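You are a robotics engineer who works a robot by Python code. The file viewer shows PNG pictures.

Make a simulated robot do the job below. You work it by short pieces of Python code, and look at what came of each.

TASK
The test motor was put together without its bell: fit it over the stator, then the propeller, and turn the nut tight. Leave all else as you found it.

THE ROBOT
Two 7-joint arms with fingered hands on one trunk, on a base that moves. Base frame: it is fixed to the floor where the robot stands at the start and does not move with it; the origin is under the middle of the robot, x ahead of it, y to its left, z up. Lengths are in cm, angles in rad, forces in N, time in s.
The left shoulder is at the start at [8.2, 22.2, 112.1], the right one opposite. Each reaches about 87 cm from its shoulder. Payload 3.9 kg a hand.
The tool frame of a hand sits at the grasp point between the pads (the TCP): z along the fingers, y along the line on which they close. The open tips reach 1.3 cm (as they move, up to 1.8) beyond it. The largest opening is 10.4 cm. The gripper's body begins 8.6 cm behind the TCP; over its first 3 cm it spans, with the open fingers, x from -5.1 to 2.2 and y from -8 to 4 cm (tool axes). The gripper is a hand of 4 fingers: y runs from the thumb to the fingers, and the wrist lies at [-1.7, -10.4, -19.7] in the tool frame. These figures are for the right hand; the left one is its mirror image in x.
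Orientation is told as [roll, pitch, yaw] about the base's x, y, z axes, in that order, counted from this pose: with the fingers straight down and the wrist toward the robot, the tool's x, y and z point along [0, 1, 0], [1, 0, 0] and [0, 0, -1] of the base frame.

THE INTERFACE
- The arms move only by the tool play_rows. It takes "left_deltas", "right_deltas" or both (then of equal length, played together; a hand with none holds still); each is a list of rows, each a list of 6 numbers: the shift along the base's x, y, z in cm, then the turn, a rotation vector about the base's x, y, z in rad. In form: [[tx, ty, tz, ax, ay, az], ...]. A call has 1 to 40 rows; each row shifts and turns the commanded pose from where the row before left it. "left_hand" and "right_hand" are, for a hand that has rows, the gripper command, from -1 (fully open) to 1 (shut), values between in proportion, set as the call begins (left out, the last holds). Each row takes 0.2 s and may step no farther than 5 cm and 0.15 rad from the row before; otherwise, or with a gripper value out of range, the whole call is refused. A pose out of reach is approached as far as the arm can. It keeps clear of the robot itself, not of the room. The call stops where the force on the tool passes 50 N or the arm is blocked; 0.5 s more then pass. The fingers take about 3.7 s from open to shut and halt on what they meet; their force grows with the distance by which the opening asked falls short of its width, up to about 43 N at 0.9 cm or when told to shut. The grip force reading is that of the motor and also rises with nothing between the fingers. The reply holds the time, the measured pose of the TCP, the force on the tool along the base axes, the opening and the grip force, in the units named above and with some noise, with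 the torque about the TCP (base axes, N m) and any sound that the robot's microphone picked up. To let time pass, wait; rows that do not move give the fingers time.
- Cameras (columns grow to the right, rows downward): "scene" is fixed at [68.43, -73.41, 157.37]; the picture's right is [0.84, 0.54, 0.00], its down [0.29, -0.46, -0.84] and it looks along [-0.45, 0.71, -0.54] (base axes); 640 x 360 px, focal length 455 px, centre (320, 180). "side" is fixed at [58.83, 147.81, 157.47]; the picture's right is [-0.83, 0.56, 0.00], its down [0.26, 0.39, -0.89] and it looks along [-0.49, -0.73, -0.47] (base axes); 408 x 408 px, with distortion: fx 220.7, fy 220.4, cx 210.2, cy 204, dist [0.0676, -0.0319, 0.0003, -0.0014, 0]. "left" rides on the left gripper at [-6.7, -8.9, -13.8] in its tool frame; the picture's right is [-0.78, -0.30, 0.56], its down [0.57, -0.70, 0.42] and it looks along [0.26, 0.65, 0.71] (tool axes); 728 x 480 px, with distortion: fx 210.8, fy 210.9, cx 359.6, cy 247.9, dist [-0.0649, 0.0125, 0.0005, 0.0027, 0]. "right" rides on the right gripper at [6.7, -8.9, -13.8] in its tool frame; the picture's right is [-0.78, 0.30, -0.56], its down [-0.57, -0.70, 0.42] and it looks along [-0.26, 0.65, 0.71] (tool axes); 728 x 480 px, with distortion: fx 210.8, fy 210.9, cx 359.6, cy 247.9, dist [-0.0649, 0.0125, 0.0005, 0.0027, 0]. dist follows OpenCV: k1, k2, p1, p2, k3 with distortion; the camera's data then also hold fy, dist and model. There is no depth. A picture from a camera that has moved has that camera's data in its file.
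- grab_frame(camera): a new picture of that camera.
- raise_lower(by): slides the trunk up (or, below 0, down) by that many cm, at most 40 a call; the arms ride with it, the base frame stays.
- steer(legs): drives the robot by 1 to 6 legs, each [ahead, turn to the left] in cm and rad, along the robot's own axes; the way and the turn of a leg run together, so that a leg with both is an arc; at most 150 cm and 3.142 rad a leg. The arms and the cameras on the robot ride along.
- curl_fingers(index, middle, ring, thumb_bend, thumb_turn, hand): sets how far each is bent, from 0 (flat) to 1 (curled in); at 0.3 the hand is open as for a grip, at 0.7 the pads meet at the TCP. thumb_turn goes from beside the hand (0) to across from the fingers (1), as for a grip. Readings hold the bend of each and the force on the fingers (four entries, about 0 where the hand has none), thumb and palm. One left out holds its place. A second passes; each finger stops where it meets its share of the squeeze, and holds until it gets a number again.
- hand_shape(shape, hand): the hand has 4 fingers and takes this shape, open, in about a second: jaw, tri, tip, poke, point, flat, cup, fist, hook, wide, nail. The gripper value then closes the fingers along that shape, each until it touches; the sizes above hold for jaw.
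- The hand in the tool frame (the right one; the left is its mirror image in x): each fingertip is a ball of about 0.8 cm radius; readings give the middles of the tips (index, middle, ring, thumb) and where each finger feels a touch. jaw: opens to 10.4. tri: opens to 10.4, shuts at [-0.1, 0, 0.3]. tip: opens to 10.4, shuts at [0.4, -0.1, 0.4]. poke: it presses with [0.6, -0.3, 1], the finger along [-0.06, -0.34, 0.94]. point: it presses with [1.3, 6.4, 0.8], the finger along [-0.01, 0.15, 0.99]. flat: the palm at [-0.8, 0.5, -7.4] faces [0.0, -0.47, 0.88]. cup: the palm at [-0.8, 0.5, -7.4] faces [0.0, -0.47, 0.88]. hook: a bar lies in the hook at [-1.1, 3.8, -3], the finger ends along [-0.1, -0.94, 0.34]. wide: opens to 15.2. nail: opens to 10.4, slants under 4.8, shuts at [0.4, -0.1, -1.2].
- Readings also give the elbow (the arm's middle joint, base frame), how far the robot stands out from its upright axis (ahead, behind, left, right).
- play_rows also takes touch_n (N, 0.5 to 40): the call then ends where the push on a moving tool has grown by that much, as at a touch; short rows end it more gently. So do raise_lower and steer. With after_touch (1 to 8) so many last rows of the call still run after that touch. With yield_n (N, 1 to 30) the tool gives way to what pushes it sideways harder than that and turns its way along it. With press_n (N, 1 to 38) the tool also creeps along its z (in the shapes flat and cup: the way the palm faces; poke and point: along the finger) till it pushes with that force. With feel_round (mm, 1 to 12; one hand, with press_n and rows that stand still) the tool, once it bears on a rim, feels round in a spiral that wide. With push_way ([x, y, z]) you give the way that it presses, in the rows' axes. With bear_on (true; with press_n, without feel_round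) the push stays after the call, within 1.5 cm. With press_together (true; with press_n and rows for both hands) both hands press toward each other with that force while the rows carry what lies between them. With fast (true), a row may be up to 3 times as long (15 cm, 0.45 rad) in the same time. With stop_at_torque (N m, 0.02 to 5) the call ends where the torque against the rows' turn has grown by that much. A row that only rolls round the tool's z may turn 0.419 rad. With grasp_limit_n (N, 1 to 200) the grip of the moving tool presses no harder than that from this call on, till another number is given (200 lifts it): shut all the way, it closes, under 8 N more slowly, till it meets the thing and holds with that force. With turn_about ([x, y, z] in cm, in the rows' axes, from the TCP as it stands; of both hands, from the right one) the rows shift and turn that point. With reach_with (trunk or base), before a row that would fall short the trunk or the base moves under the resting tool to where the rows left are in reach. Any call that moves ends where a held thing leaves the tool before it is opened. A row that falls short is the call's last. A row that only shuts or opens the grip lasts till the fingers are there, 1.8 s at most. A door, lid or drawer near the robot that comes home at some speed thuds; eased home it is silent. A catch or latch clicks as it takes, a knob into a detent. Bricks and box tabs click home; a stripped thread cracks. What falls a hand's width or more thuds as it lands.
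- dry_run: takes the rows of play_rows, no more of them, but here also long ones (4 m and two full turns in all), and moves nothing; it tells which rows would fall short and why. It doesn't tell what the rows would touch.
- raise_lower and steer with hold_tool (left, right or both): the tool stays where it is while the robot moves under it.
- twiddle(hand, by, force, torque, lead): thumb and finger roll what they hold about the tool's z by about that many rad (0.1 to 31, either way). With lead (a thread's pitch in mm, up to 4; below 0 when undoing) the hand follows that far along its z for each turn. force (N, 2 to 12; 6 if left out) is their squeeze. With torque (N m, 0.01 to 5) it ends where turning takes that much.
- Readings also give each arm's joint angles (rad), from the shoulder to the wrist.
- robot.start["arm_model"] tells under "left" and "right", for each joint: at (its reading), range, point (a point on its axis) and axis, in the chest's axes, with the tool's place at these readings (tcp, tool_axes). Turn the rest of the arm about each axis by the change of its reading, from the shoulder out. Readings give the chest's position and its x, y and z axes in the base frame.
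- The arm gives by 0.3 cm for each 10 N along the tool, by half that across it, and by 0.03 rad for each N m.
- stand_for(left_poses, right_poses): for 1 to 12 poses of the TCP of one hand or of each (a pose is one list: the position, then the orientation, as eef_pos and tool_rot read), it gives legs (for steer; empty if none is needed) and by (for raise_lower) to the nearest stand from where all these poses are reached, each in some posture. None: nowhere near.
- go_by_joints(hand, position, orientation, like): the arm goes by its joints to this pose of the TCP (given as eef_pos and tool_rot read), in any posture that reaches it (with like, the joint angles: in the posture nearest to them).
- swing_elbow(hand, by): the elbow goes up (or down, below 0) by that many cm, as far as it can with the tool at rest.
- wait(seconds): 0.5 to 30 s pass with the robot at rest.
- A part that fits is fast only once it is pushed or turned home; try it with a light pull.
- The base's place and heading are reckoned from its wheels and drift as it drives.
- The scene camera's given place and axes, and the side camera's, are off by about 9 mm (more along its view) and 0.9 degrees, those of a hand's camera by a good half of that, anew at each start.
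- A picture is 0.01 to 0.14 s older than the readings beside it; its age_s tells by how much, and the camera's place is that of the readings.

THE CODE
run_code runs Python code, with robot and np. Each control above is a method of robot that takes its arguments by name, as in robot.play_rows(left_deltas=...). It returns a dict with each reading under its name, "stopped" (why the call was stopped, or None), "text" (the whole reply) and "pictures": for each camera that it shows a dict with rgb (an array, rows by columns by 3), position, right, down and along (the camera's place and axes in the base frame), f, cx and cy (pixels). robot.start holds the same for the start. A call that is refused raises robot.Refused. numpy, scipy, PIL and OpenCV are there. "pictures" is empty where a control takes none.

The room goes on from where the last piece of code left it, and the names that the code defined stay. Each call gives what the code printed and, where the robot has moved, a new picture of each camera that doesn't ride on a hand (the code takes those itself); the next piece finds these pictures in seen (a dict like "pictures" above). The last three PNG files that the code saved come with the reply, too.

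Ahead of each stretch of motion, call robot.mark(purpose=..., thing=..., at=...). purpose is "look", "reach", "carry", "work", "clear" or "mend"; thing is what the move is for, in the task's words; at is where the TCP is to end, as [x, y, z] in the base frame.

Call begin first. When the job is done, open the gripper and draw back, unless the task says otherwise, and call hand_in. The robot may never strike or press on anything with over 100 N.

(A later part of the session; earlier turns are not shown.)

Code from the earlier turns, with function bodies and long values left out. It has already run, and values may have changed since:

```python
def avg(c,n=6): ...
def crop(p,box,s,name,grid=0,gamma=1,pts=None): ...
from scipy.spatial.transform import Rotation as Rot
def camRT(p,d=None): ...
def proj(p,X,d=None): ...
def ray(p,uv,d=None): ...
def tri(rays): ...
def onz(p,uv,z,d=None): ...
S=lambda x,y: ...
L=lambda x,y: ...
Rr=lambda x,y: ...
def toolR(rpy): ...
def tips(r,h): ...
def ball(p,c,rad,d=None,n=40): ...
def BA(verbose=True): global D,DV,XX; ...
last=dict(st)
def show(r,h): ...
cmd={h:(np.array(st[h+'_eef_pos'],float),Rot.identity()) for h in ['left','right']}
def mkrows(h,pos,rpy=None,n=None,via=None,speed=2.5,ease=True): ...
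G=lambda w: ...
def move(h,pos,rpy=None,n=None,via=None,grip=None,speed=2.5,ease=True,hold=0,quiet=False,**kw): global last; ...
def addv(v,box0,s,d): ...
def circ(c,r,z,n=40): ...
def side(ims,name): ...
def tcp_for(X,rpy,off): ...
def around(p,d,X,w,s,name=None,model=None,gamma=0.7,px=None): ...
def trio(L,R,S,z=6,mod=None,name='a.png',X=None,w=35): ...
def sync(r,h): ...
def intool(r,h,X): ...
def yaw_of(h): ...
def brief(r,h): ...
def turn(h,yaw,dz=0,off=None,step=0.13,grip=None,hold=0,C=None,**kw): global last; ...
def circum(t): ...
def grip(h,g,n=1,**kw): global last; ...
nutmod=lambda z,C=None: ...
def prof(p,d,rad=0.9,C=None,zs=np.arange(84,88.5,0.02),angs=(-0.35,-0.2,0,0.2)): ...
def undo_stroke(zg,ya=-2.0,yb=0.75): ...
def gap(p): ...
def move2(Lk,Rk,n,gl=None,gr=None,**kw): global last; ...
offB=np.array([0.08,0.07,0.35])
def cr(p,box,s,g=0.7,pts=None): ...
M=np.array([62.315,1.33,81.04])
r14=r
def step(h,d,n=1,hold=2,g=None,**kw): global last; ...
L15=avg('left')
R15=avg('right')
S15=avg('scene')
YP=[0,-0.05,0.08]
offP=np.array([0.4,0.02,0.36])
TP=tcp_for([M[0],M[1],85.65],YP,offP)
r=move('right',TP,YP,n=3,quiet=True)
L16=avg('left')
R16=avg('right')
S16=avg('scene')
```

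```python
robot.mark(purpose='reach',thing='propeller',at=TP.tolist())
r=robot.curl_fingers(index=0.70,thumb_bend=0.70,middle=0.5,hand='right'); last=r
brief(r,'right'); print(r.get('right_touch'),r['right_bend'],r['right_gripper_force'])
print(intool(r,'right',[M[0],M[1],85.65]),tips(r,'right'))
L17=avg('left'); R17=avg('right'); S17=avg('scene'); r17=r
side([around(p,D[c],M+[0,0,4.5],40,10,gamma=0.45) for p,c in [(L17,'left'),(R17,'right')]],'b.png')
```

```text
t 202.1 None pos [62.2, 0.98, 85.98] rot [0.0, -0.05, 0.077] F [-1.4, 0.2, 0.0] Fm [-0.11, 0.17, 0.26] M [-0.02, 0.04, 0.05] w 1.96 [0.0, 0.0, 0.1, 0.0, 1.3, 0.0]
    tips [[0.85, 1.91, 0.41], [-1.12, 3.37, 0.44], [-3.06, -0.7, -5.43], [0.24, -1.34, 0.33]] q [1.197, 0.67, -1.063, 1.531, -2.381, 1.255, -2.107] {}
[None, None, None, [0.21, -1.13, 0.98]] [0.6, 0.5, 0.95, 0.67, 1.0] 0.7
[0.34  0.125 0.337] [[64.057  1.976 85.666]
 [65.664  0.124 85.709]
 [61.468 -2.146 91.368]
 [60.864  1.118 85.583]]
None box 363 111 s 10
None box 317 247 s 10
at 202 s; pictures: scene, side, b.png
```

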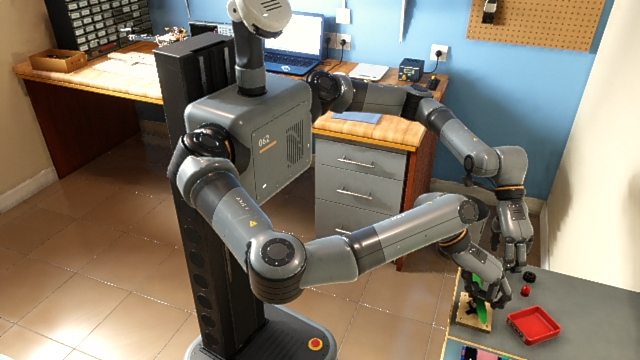

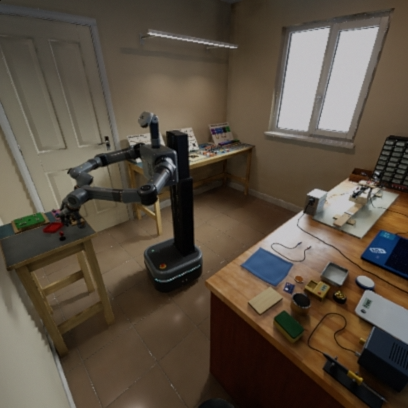

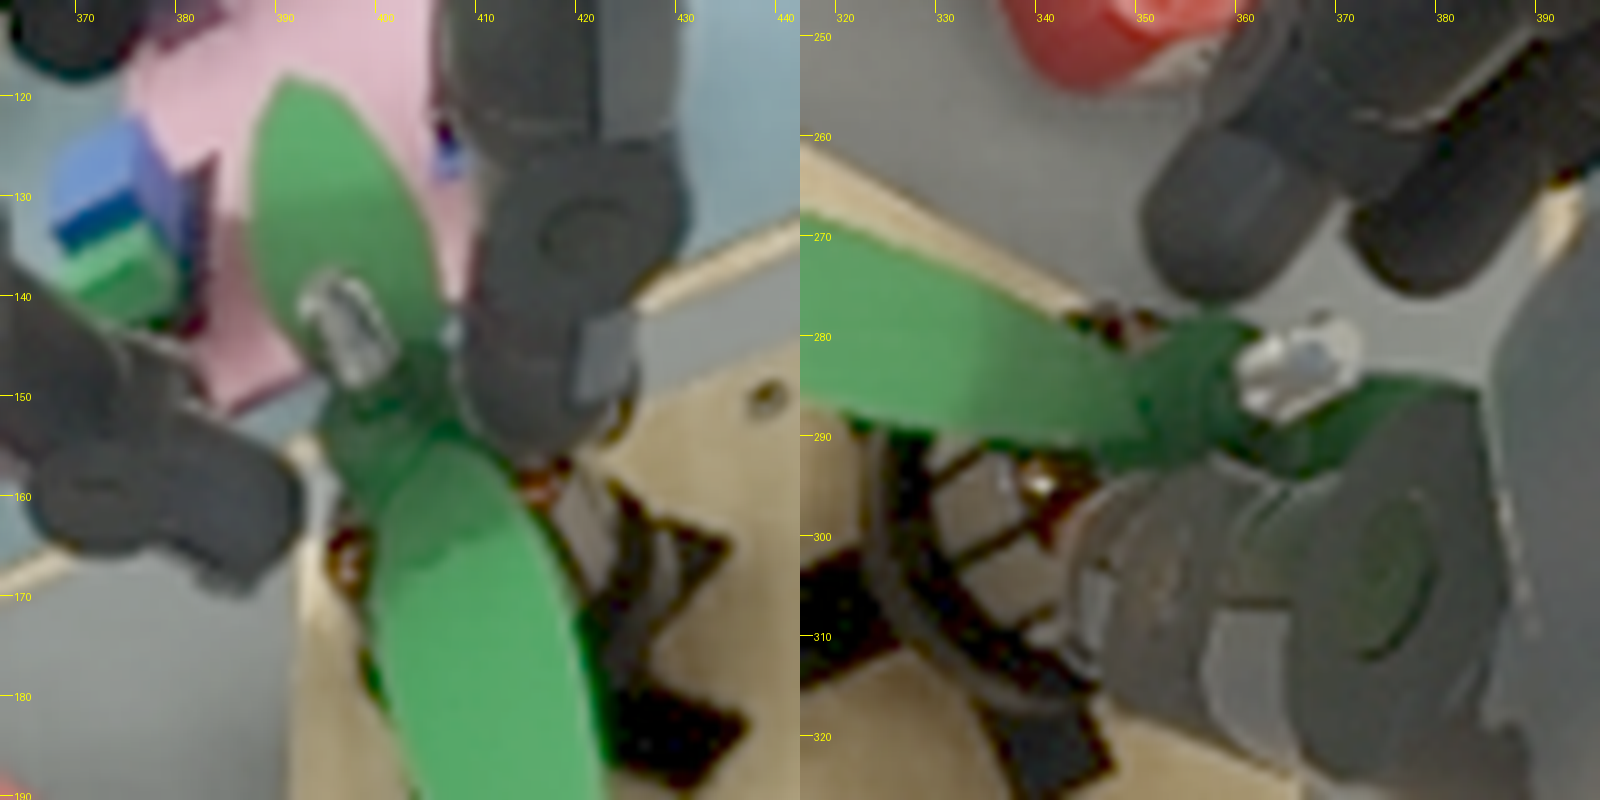

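```python
r=step('right',[0.05,-0.13,0.09],n=1,hold=5)
print(r['right_bend'],r['right_gripper_force'])
print(intool(r,'right',[M[0],M[1],85.65]),tips(r,'right'))
L17=avg('left'); R17=avg('right'); S17=avg('scene'); r17=r
side([around(p,D[c],M+[0,0,4.5],40,10,gamma=0.45) for p,c in [(L17,'left'),(R17,'right')]],'b.png')
```

```text
t 203.5 None pos [62.13, 0.95, 86.01] rot [0.0, -0.049, 0.077] F [-3.6, -0.7, 0.0] Fm [-3.66, -0.09, 0.01] M [0.01, 0.01, 0.01] w 1.35 [1.2, 0.0, 0.1, 0.1, 4.9, 0.0]
    tips [[0.82, 1.69, 0.48], [-1.12, 3.37, 0.44], [-3.06, -0.7, -5.43], [0.28, -1.11, 0.27]] q [1.197, 0.674, -1.063, 1.532, -2.377, 1.255, -2.108] {}
    touch [[0.71, 1.07, 0.37], None, None, [0.25, -0.48, 0.46]]
[0.62, 0.5, 0.95, 0.68, 1.0] 2.8
[0.365 0.196 0.37 ] [[63.773  1.899 85.613]
 [65.594  0.094 85.736]
 [61.403 -2.175 91.399]
 [61.016  1.145 85.686]]
None box 363 111 s 10
None box 316 247 s 10
at 204 s; pictures: scene, side, b.png
```

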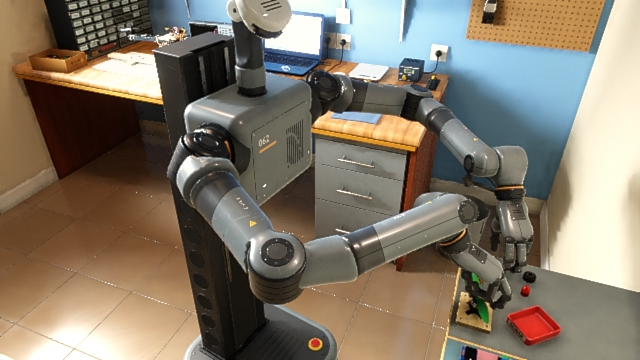

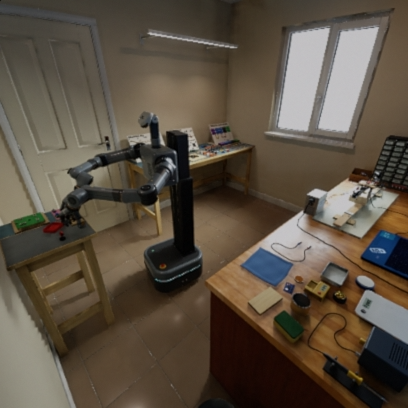

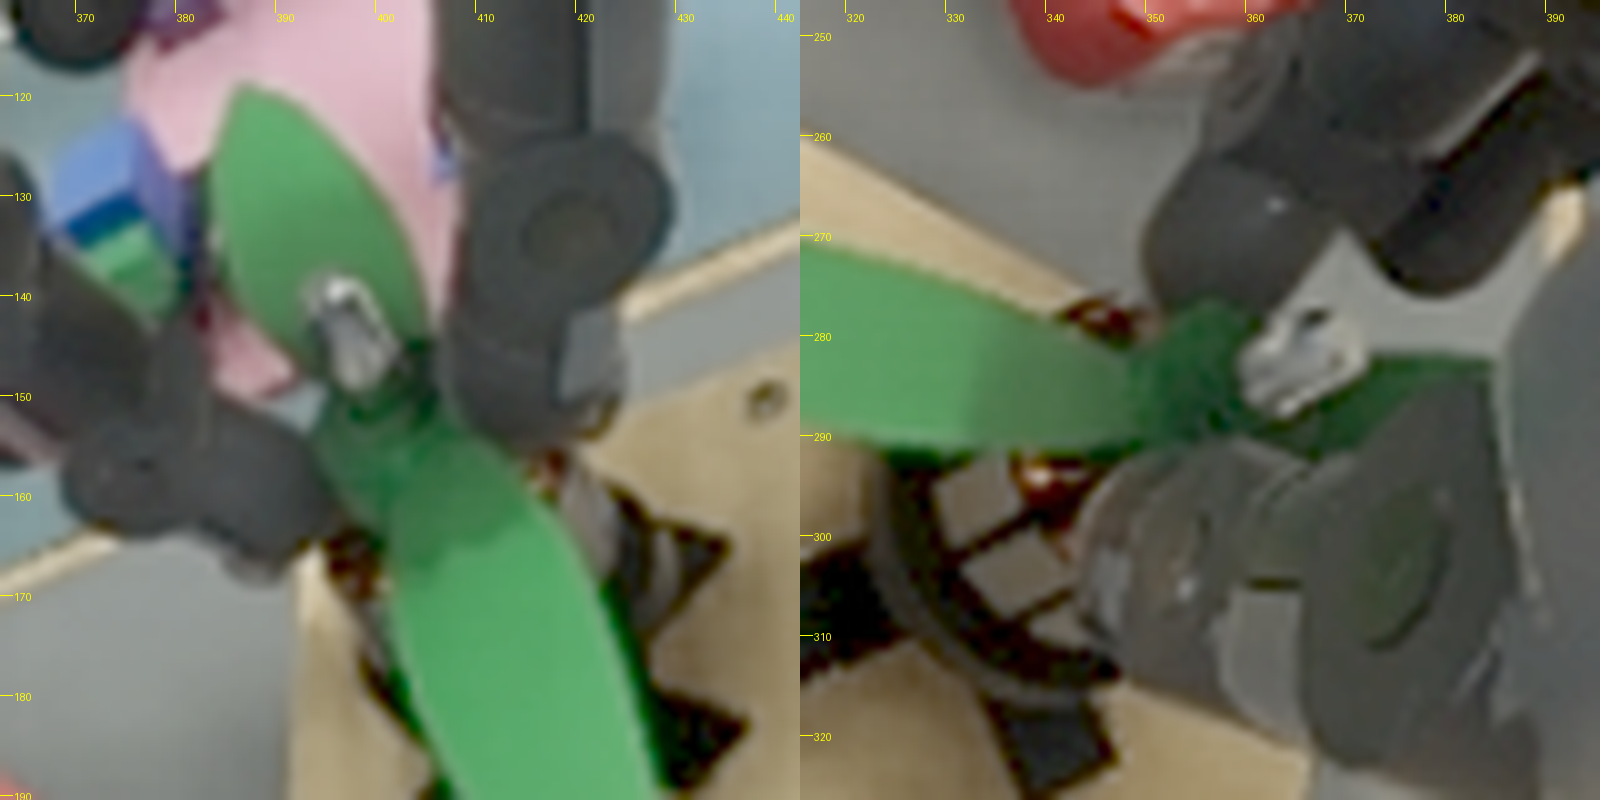

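```python
robot.mark(purpose='carry',thing='propeller',at=[63,-15,93])
r=step('right',[-0.15,0,0.05],n=1,hold=4)
f=r['right_finger forces']
if min(f[0],f[4])>2:
    r=step('right',[0,0,1.0],n=5,hold=2,touch_n=4)
print(r['right_bend'],r['right_gripper_force'])
print(intool(r,'right',[M[0],M[1],86.65]),tips(r,'right'))
L18=avg('left'); R18=avg('right'); S18=avg('scene'); r18=r
side([around(p,D[c],M+[0,0,5],40,10,gamma=0.45) for p,c in [(L18,'left'),(R18,'right')]],'b.png')
```

```text
t 204.6 None pos [62.06, 0.9, 86.08] rot [0.001, -0.051, 0.075] F [-3.0, -0.7, -1.3] Fm [-2.22, -0.06, -0.09] M [-0.01, 0.0, -0.01] w 1.34 [1.5, 0.0, 0.0, 0.0, 4.0, 0.0]
    tips [[0.82, 1.69, 0.48], [-1.12, 3.37, 0.44], [-3.06, -0.7, -5.43], [0.28, -1.11, 0.27]] q [1.197, 0.675, -1.063, 1.538, -2.379, 1.258, -2.105] {}
    touch [[0.69, 1.12, 0.36], None, None, [0.22, -0.43, 0.31]]
[0.62, 0.5, 0.95, 0.68, 1.0] 3.0
[ 0.41   0.315 -0.554] [[63.706  1.846 85.688]
 [65.522  0.037 85.811]
 [61.317 -2.23  91.464]
 [60.947  1.097 85.754]]
None box 361 107 s 10
None box 318 244 s 10
at 205 s; pictures: scene, side, b.png
```

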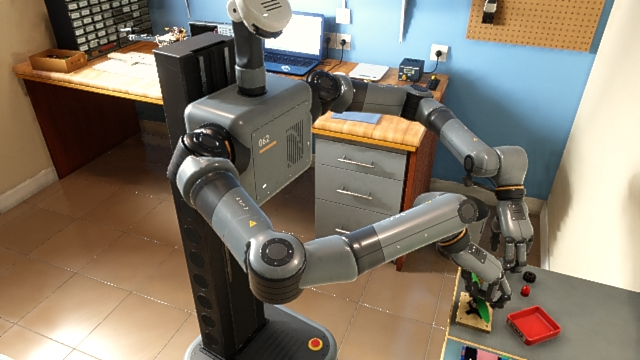

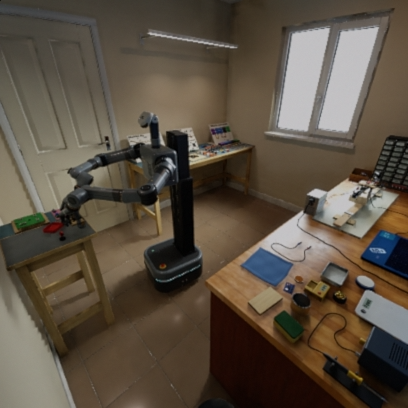

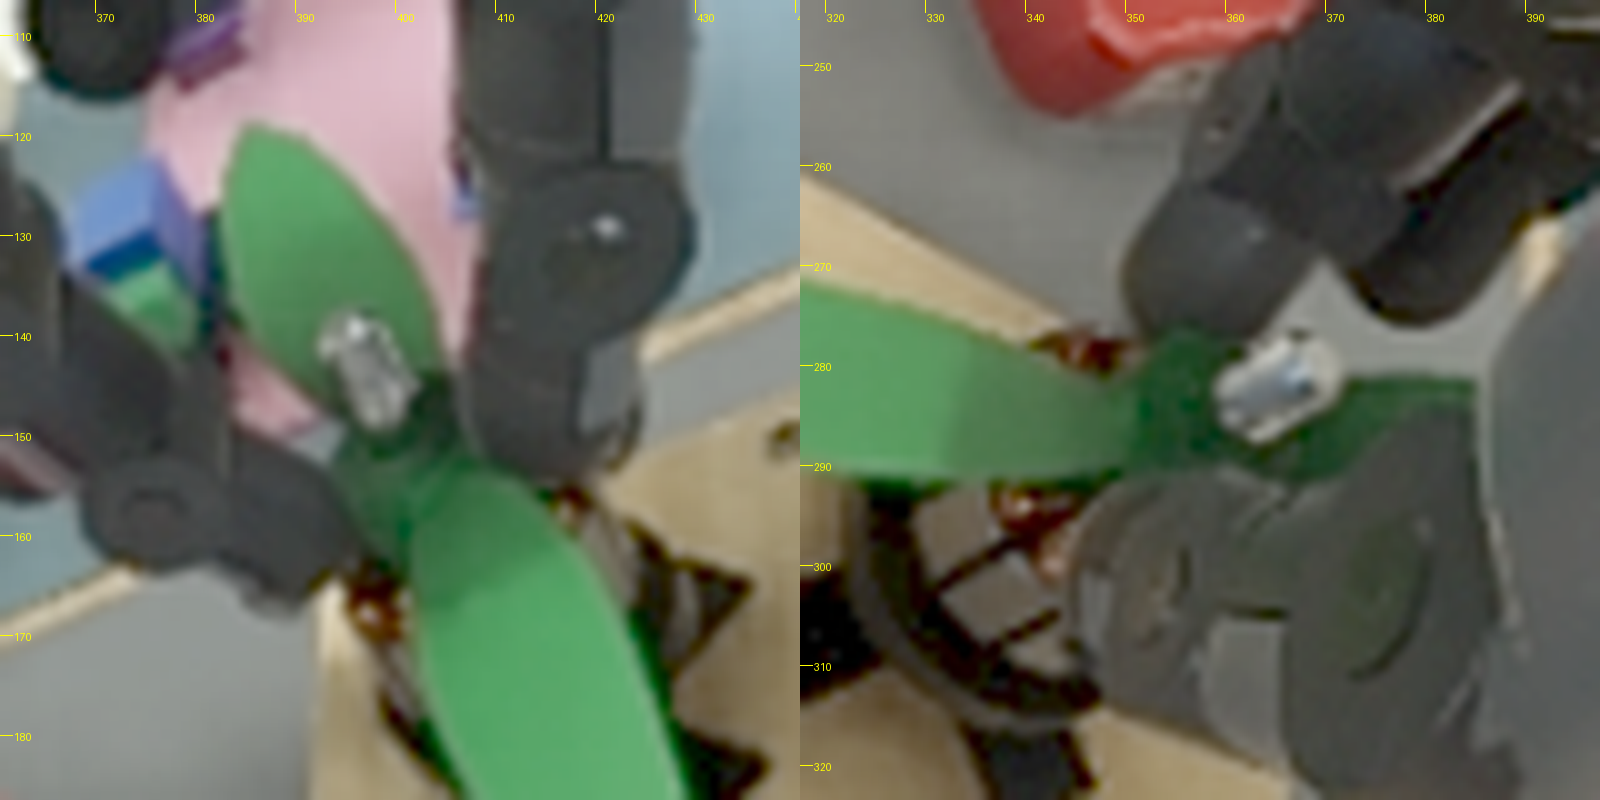

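```python
r=step('right',[-0.05,0,0.0],n=1,hold=3,grasp_limit_n=13)
f=r['right_finger forces']
if f[0]<3:
    r=robot.curl_fingers(index=0.70,hand='right'); brief(r,'right'); print(r.get('right_touch')); f=r['right_finger forces']
if min(f[0],f[4])>2.5 and abs(f[0]-f[4])<3:
    r=step('right',[0,0,1.0],n=5,hold=2,touch_n=4)
print(r['right_bend'],r['right_gripper_force'])
print(intool(r,'right',[M[0],M[1],86.65]),tips(r,'right'))
L18=avg('left'); R18=avg('right'); S18=avg('scene'); r18=r
side([around(p,D[c],M+[0,0,5],40,10,gamma=0.45) for p,c in [(L18,'left'),(R18,'right')]],'b.png')
```

```text
t 205.5 None pos [62.04, 0.91, 86.13] rot [0.001, -0.051, 0.075] F [-3.1, 0.4, -0.2] Fm [-3.63, -0.64, -0.13] M [0.01, 0.02, 0.03] w 1.35 [1.3, 0.0, 0.0, 0.0, 4.0, 0.0]
    tips [[0.82, 1.69, 0.48], [-1.12, 3.37, 0.44], [-3.06, -0.7, -5.43], [0.14, -0.98, 0.38]] q [1.197, 0.675, -1.063, 1.538, -2.377, 1.258, -2.105] {}
    touch [[0.7, 1.02, 0.57], None, None, [0.22, -0.36, 0.4]]
t 206.8 None pos [62.01, 0.91, 86.12] rot [0.0, -0.05, 0.078] F [-2.8, -0.2, 0.6] Fm [-1.02, 0.18, 0.07] M [-0.02, 0.03, 0.0] w 1.24 [3.2, 0.0, 0.0, 0.1, 6.3, 0.0]
    tips [[0.78, 1.66, 0.62], [-1.12, 3.37, 0.44], [-3.06, -0.7, -5.43], [0.27, -1.04, 0.34]] q [1.197, 0.675, -1.063, 1.538, -2.377, 1.258, -2.105] {}
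[[0.74, 1.1, 0.45], None, None, [0.32, -0.35, 0.44]]
[0.61, 0.5, 0.95, 0.71, 1.0] 4.6
[ 0.395  0.363 -0.513] [[63.633  1.819 85.584]
 [65.475  0.057 85.849]
 [61.281 -2.216 91.508]
 [60.97   1.1   85.728]]
None box 360 107 s 10
None box 318 243 s 10
at 207 s; pictures: scene, side, b.png
```

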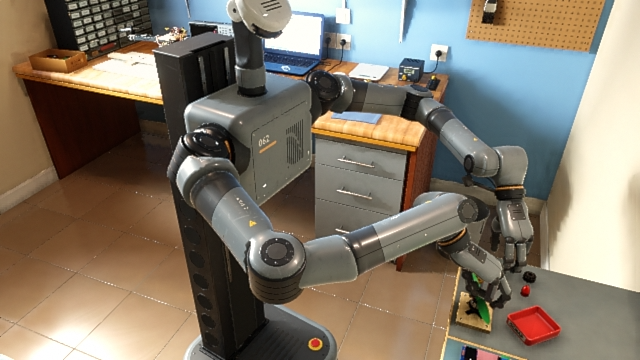

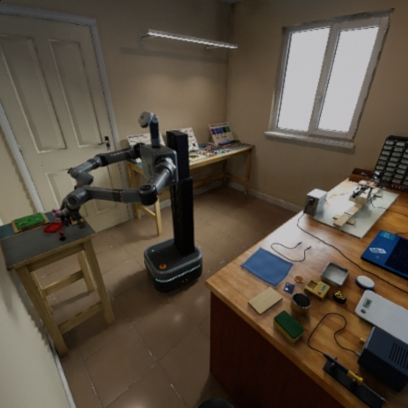

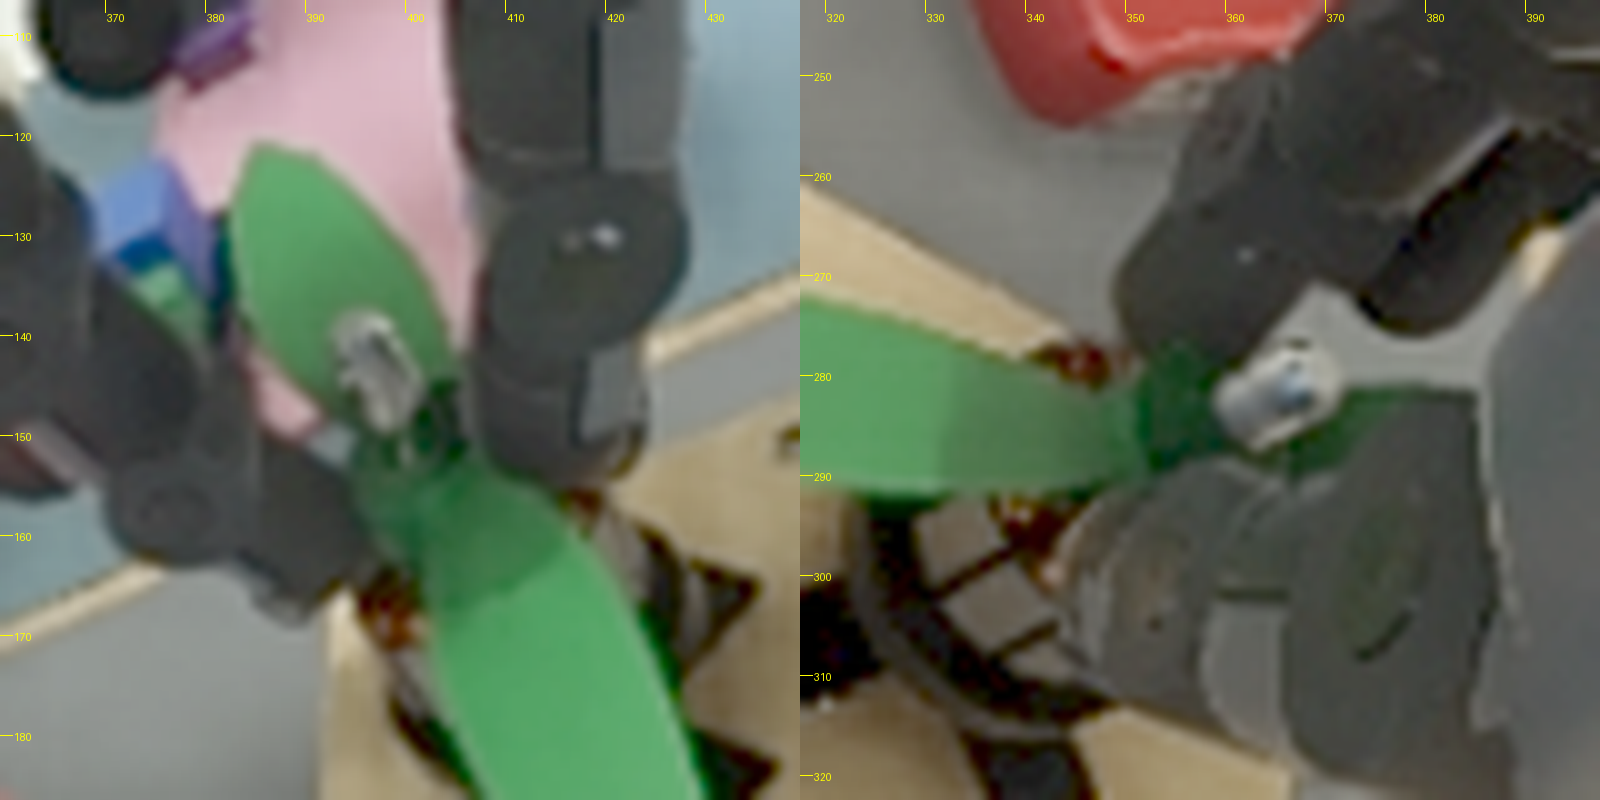

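```python
r=step('right',[-0.08,0,1.2],n=5,hold=2,touch_n=5)
print(r['right_bend'],r['right_gripper_force'])
print(intool(r,'right',[M[0],M[1],86.85]),tips(r,'right'))
L19=avg('left'); R19=avg('right'); S19=avg('scene'); r19=r
side([around(p,D[c],M+[0,0,5.5],40,10,gamma=0.45) for p,c in [(L19,'left'),(R19,'right')]],'b.png')
trio(L19,R19,S19,z=5.5,w=100)
```

```text
t 208.3 None pos [62.09, 0.88, 87.26] rot [-0.002, -0.05, 0.078] F [-2.8, -0.3, -1.1] Fm [-4.28, -0.85, -0.93] M [-0.02, 0.02, 0.03] w 1.25 [3.2, 0.1, 0.0, 0.1, 6.0, 0.0]
    tips [[0.78, 1.66, 0.62], [-1.12, 3.37, 0.44], [-3.06, -0.7, -5.43], [0.29, -0.93, 0.27]] q [1.213, 0.684, -1.052, 1.545, -2.36, 1.274, -2.112] {}
    touch [[0.68, 1.15, 0.51], None, None, [0.27, -0.33, 0.4]]
[0.61, 0.5, 0.95, 0.71, 1.0] 4.6
[0.432 0.239 0.422] [[63.713  1.788 86.722]
 [65.555  0.027 86.991]
 [61.36  -2.236 92.654]
 [61.155  1.097 86.943]]
None box 358 104 s 10
None box 314 247 s 10
None box 298 44 s 4
None box 254 187 s 4
None box 380 192 s 4
at 208 s; pictures: scene, side, b.png
```

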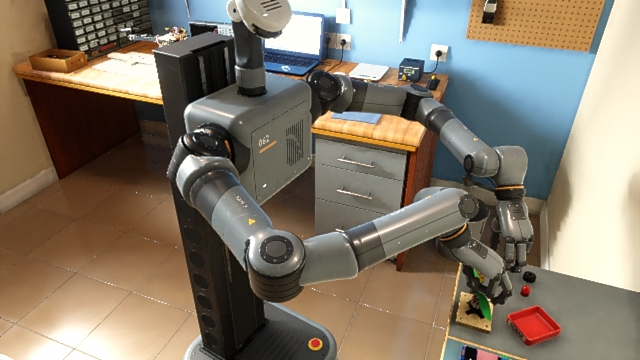

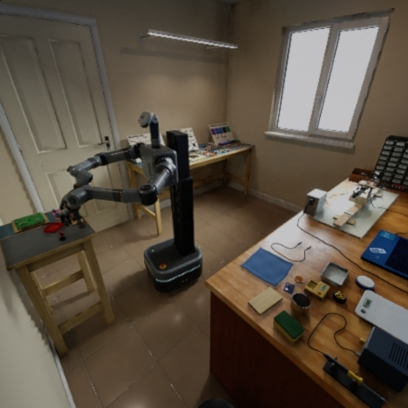

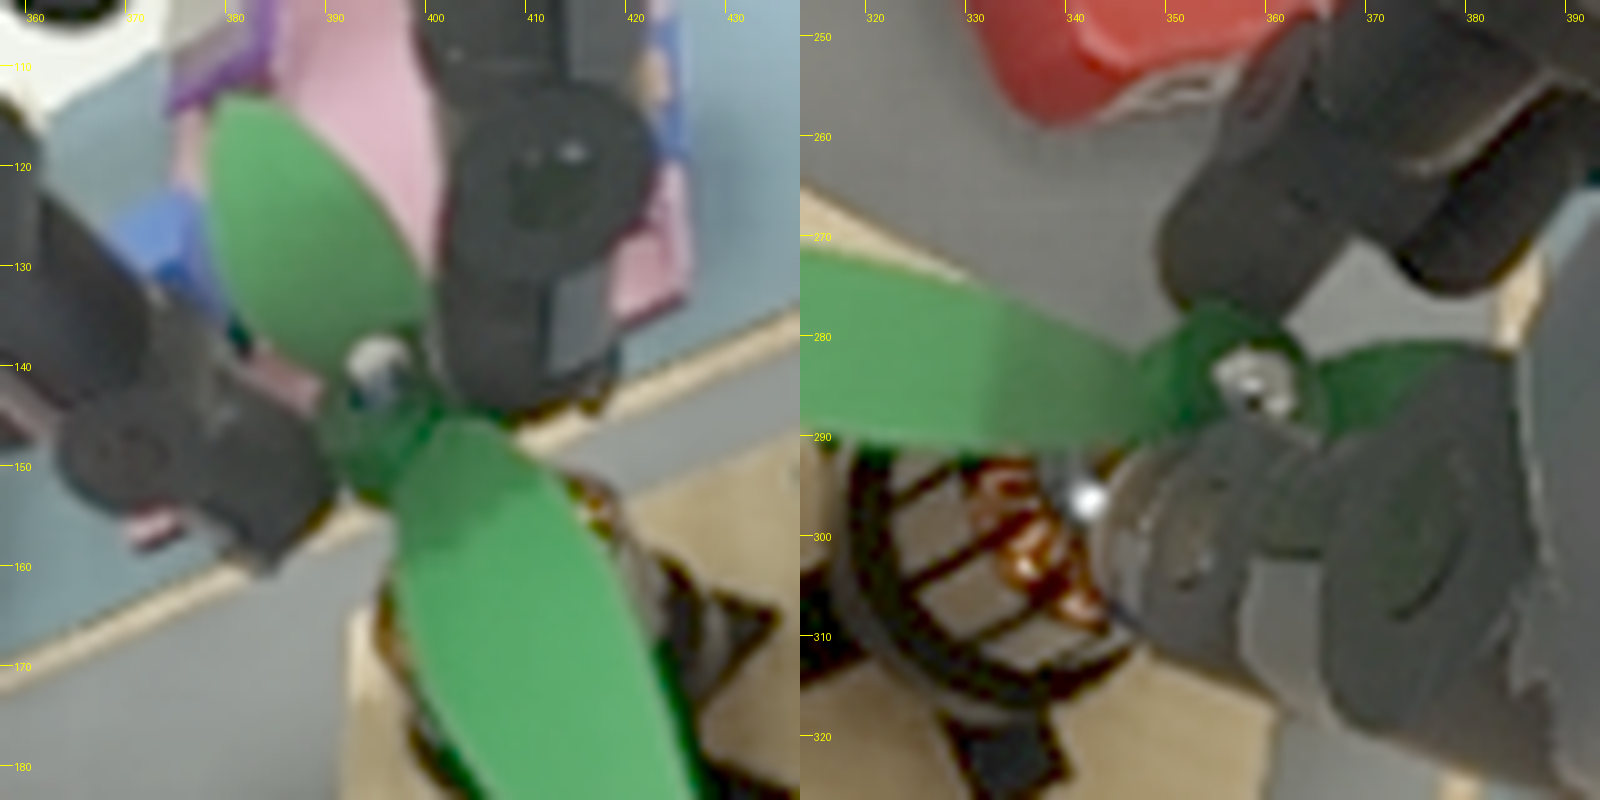

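```python
rows=[[-0.12,-0.03,0.05,0,-0.01,0],[-0.1,-0.02,0.15,0,-0.01,0]]+[[0,0,0.25,0,0,0]]*5+[[0,0,0.5,0,0,0]]*2+[[0,0,0.25,0,0,0]]
r=robot.play_rows(right_deltas=rows,touch_n=6); brief(r,'right'); print(r.get('right_touch')); sync(r,'right')
L20=avg('left'); R20=avg('right'); S20=avg('scene'); r20=r
side([around(p,D[c],M+[0,0,7],50,9,gamma=0.45) for p,c in [(L20,'left'),(R20,'right')]],'b.png')
side([around(p,D[c],M+[0,0,8],100,4,gamma=0.6) for p,c in [(L20,'left'),(R20,'right')]],'a.png')
around(S20,D['scene'],M+[0,0,7],40,12,'c.png')
```

```text
t 210.6 None pos [61.72, 0.78, 90.16] rot [-0.001, -0.071, 0.076] F [0.3, 0.6, -0.8] Fm None M [0.01, 0.01, -0.02] w 1.23 [4.6, 0.1, 0.1, 0.0, 4.6, 0.0]
    tips [[0.85, 1.95, 0.57], [-1.12, 3.37, 0.44], [-3.06, -0.7, -5.43], [0.3, -0.77, 0.27]] q [1.246, 0.714, -1.033, 1.59, -2.335, 1.312, -2.105] {}
[[0.77, 1.31, 0.51], None, None, [0.34, -0.11, 0.43]]
None box 341 81 s 9
None box 296 239 s 9
None box 286 22 s 4
None box 252 185 s 4
c.png box 441 247 s 12
at 211 s; pictures: scene, side, b.png, a.png, c.png
```

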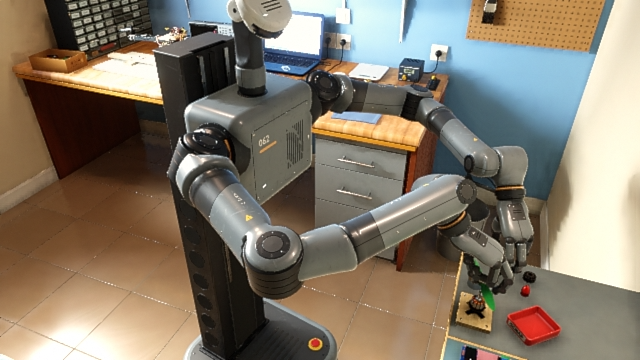

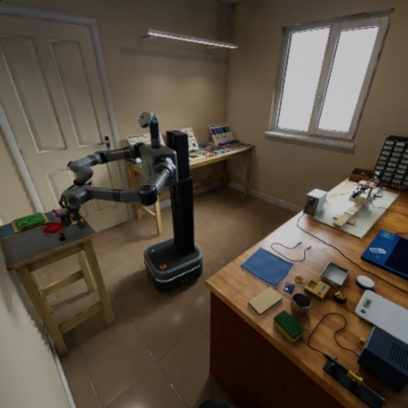

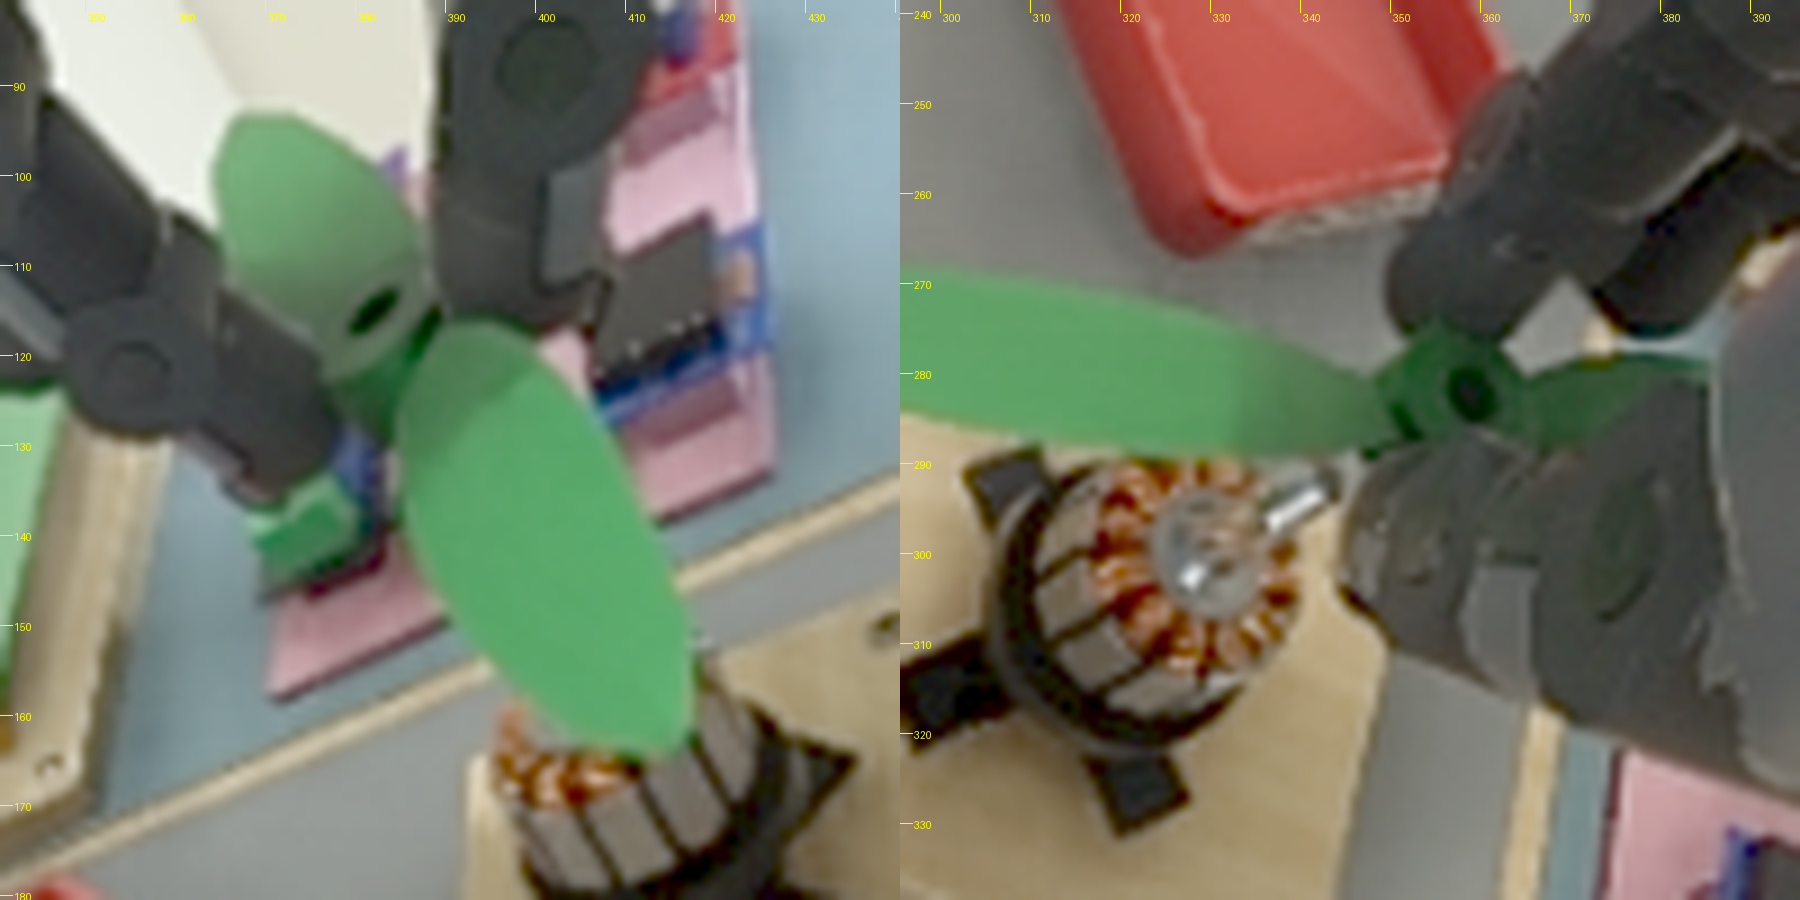

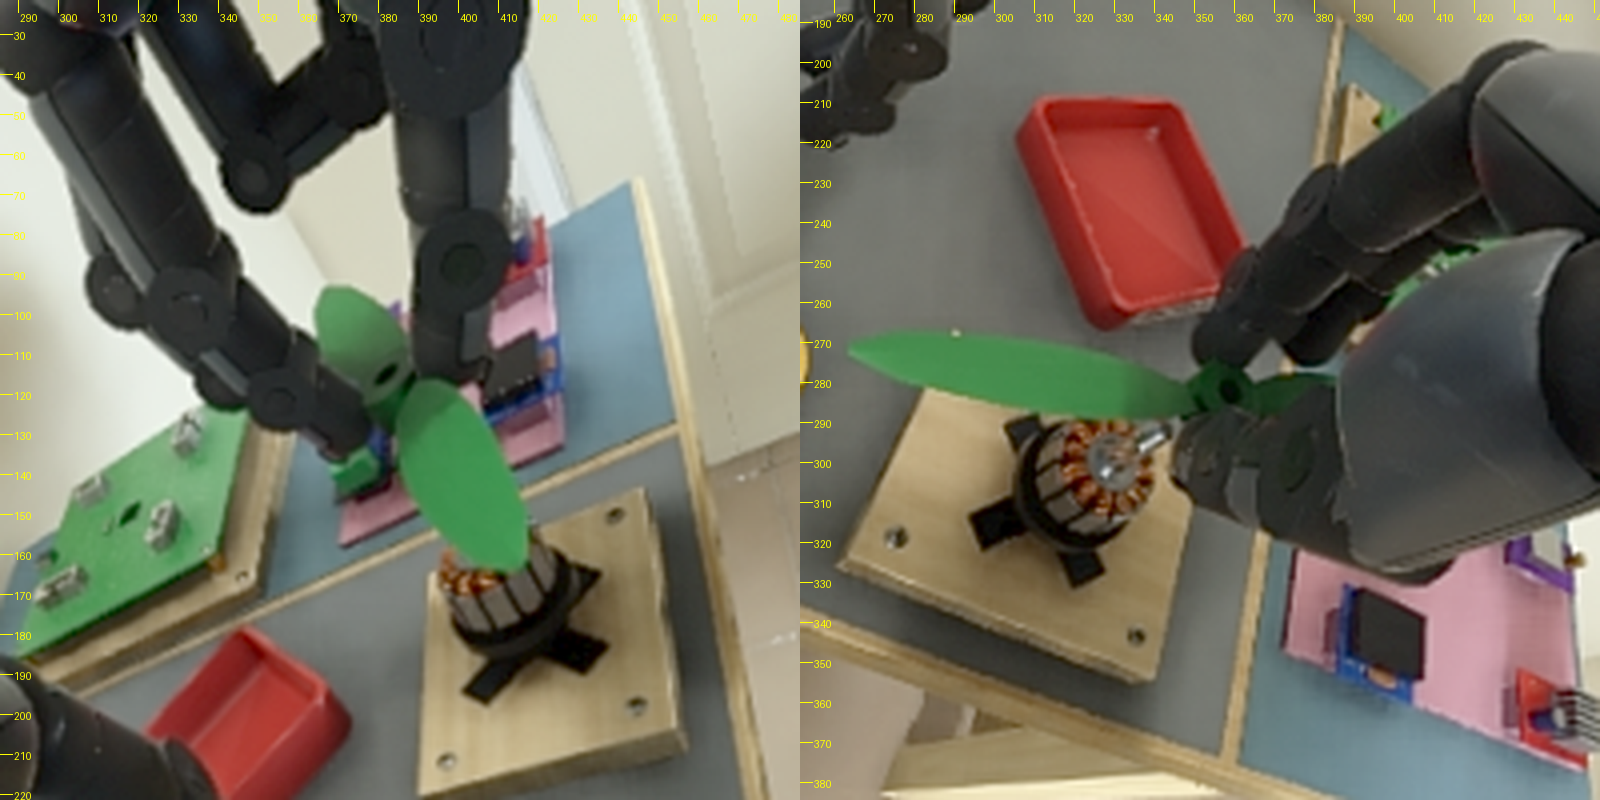

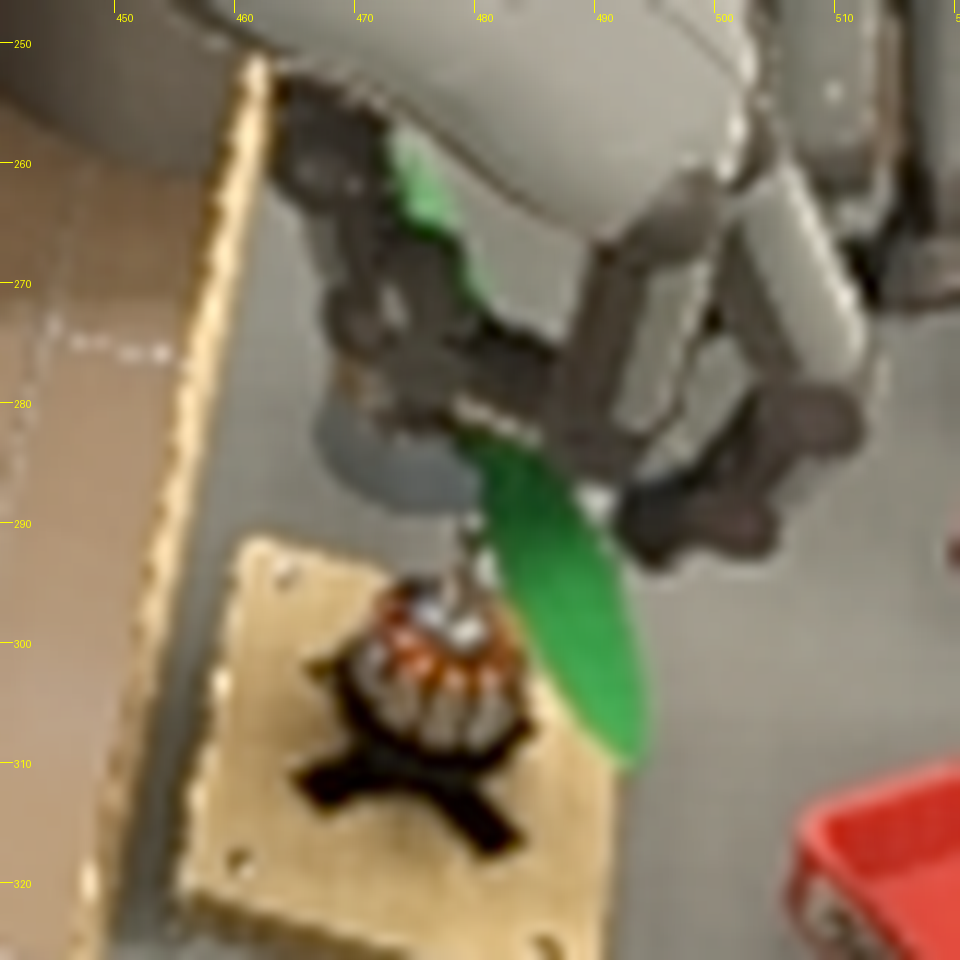

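```python
def uv(q,box0,s): return (q[0]/s+box0[0]-.5,q[1]/s+box0[1]-.5)
h0,e=tri([ray(L20,uv((372,311),(341,81),9),D['left']),ray(R20,uv((570,396),(296,239),9),D['right'])]); print('hole',h0,e,intool(r20,'right',h0))
t1,e=tri([ray(L20,uv((675,755),(341,81),9),D['left']),ray(R20,uv((48,350),(252,185),4),D['right'])]); print('near',t1,e,intool(r20,'right',t1))
t2,e=tri([ray(L20,uv((235,118),(341,81),9),D['left']),ray(S20,uv((630,770),(441,247),12),D['scene'])]); print('far',t2,e,intool(r20,'right',t2),(t1+t2)/2)
B=np.array([59.89,10.24,82.5]); YB=[0,0,-0.4]
TB=tcp_for([B[0],B[1],81.6],YB,offB)
robot.mark(purpose='reach',thing='bell',at=TB.tolist())
r=move2(dict(pos=TB+[0,0,3.2],rpy=YB,via=[[62,15.5,87]]),dict(pos=[67,-18,93],via=[[61.7,-3,93.5]]),n=11)
L21=avg('left'); R21=avg('right'); S21=avg('scene'); r21=r
bellmod=lambda B:np.vstack([circ(B,1.8,B[2]),circ(B,1.8,B[2]-2.5),B])
side([around(p,D[c],B,40,8,gamma=0.6,model=bellmod(B)) for p,c in [(L21,'left'),(R21,'right')]],'a.png')
crop(R21,(100,120,450,380),4,'b.png',20,0.6)
```

```text
hole [62.461  1.113 89.652] [0.006229184043615734, 0.006229184043598891] [0.276 0.726 0.561]
near [58.477  7.727 89.155] [0.021598552609436928, 0.0215985526094427] [ 7.174 -2.771  0.803]
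far [66.108 -5.094 89.354] [0.04702921039088052, 0.04702921039087678] [-6.189  3.862  1.089] [62.292  1.317 89.254]
t 213.3 None pos [59.85, 10.35, 85.19] rot [0.002, 0.01, -0.408] F [0.0, -0.7, 0.3] Fm None M [-0.01, 0.0, 0.01] w 5.47 [0.0, 0.0, 0.0, 0.0, 0.0, 0.0]
    tips [[-0.97, 3.53, 0.44], [1.05, 3.56, 0.45], [3.02, -0.73, -5.38], [-0.03, -3.69, 0.31]] q [0.901, 1.018, -1.042, 1.981, 0.827, -1.059, 0.812] {}
t 213.3 None pos [67.01, -17.9, 92.99] rot [-0.001, -0.067, 0.076] F [-0.1, 0.3, -0.4] Fm None M [0.01, -0.01, 0.01] w 1.23 [4.5, 0.0, 0.1, 0.0, 4.4, 0.0]
    tips [[0.85, 1.95, 0.57], [-1.12, 3.37, 0.44], [-3.06, -0.7, -5.43], [0.3, -0.77, 0.27]] q [1.105, 1.1, -0.906, 1.529, -2.058, 1.086, -2.522] {}
None box 332 256 s 8
None box -143 135 s 8
at 213 s; pictures: scene, side, a.png, b.png
```

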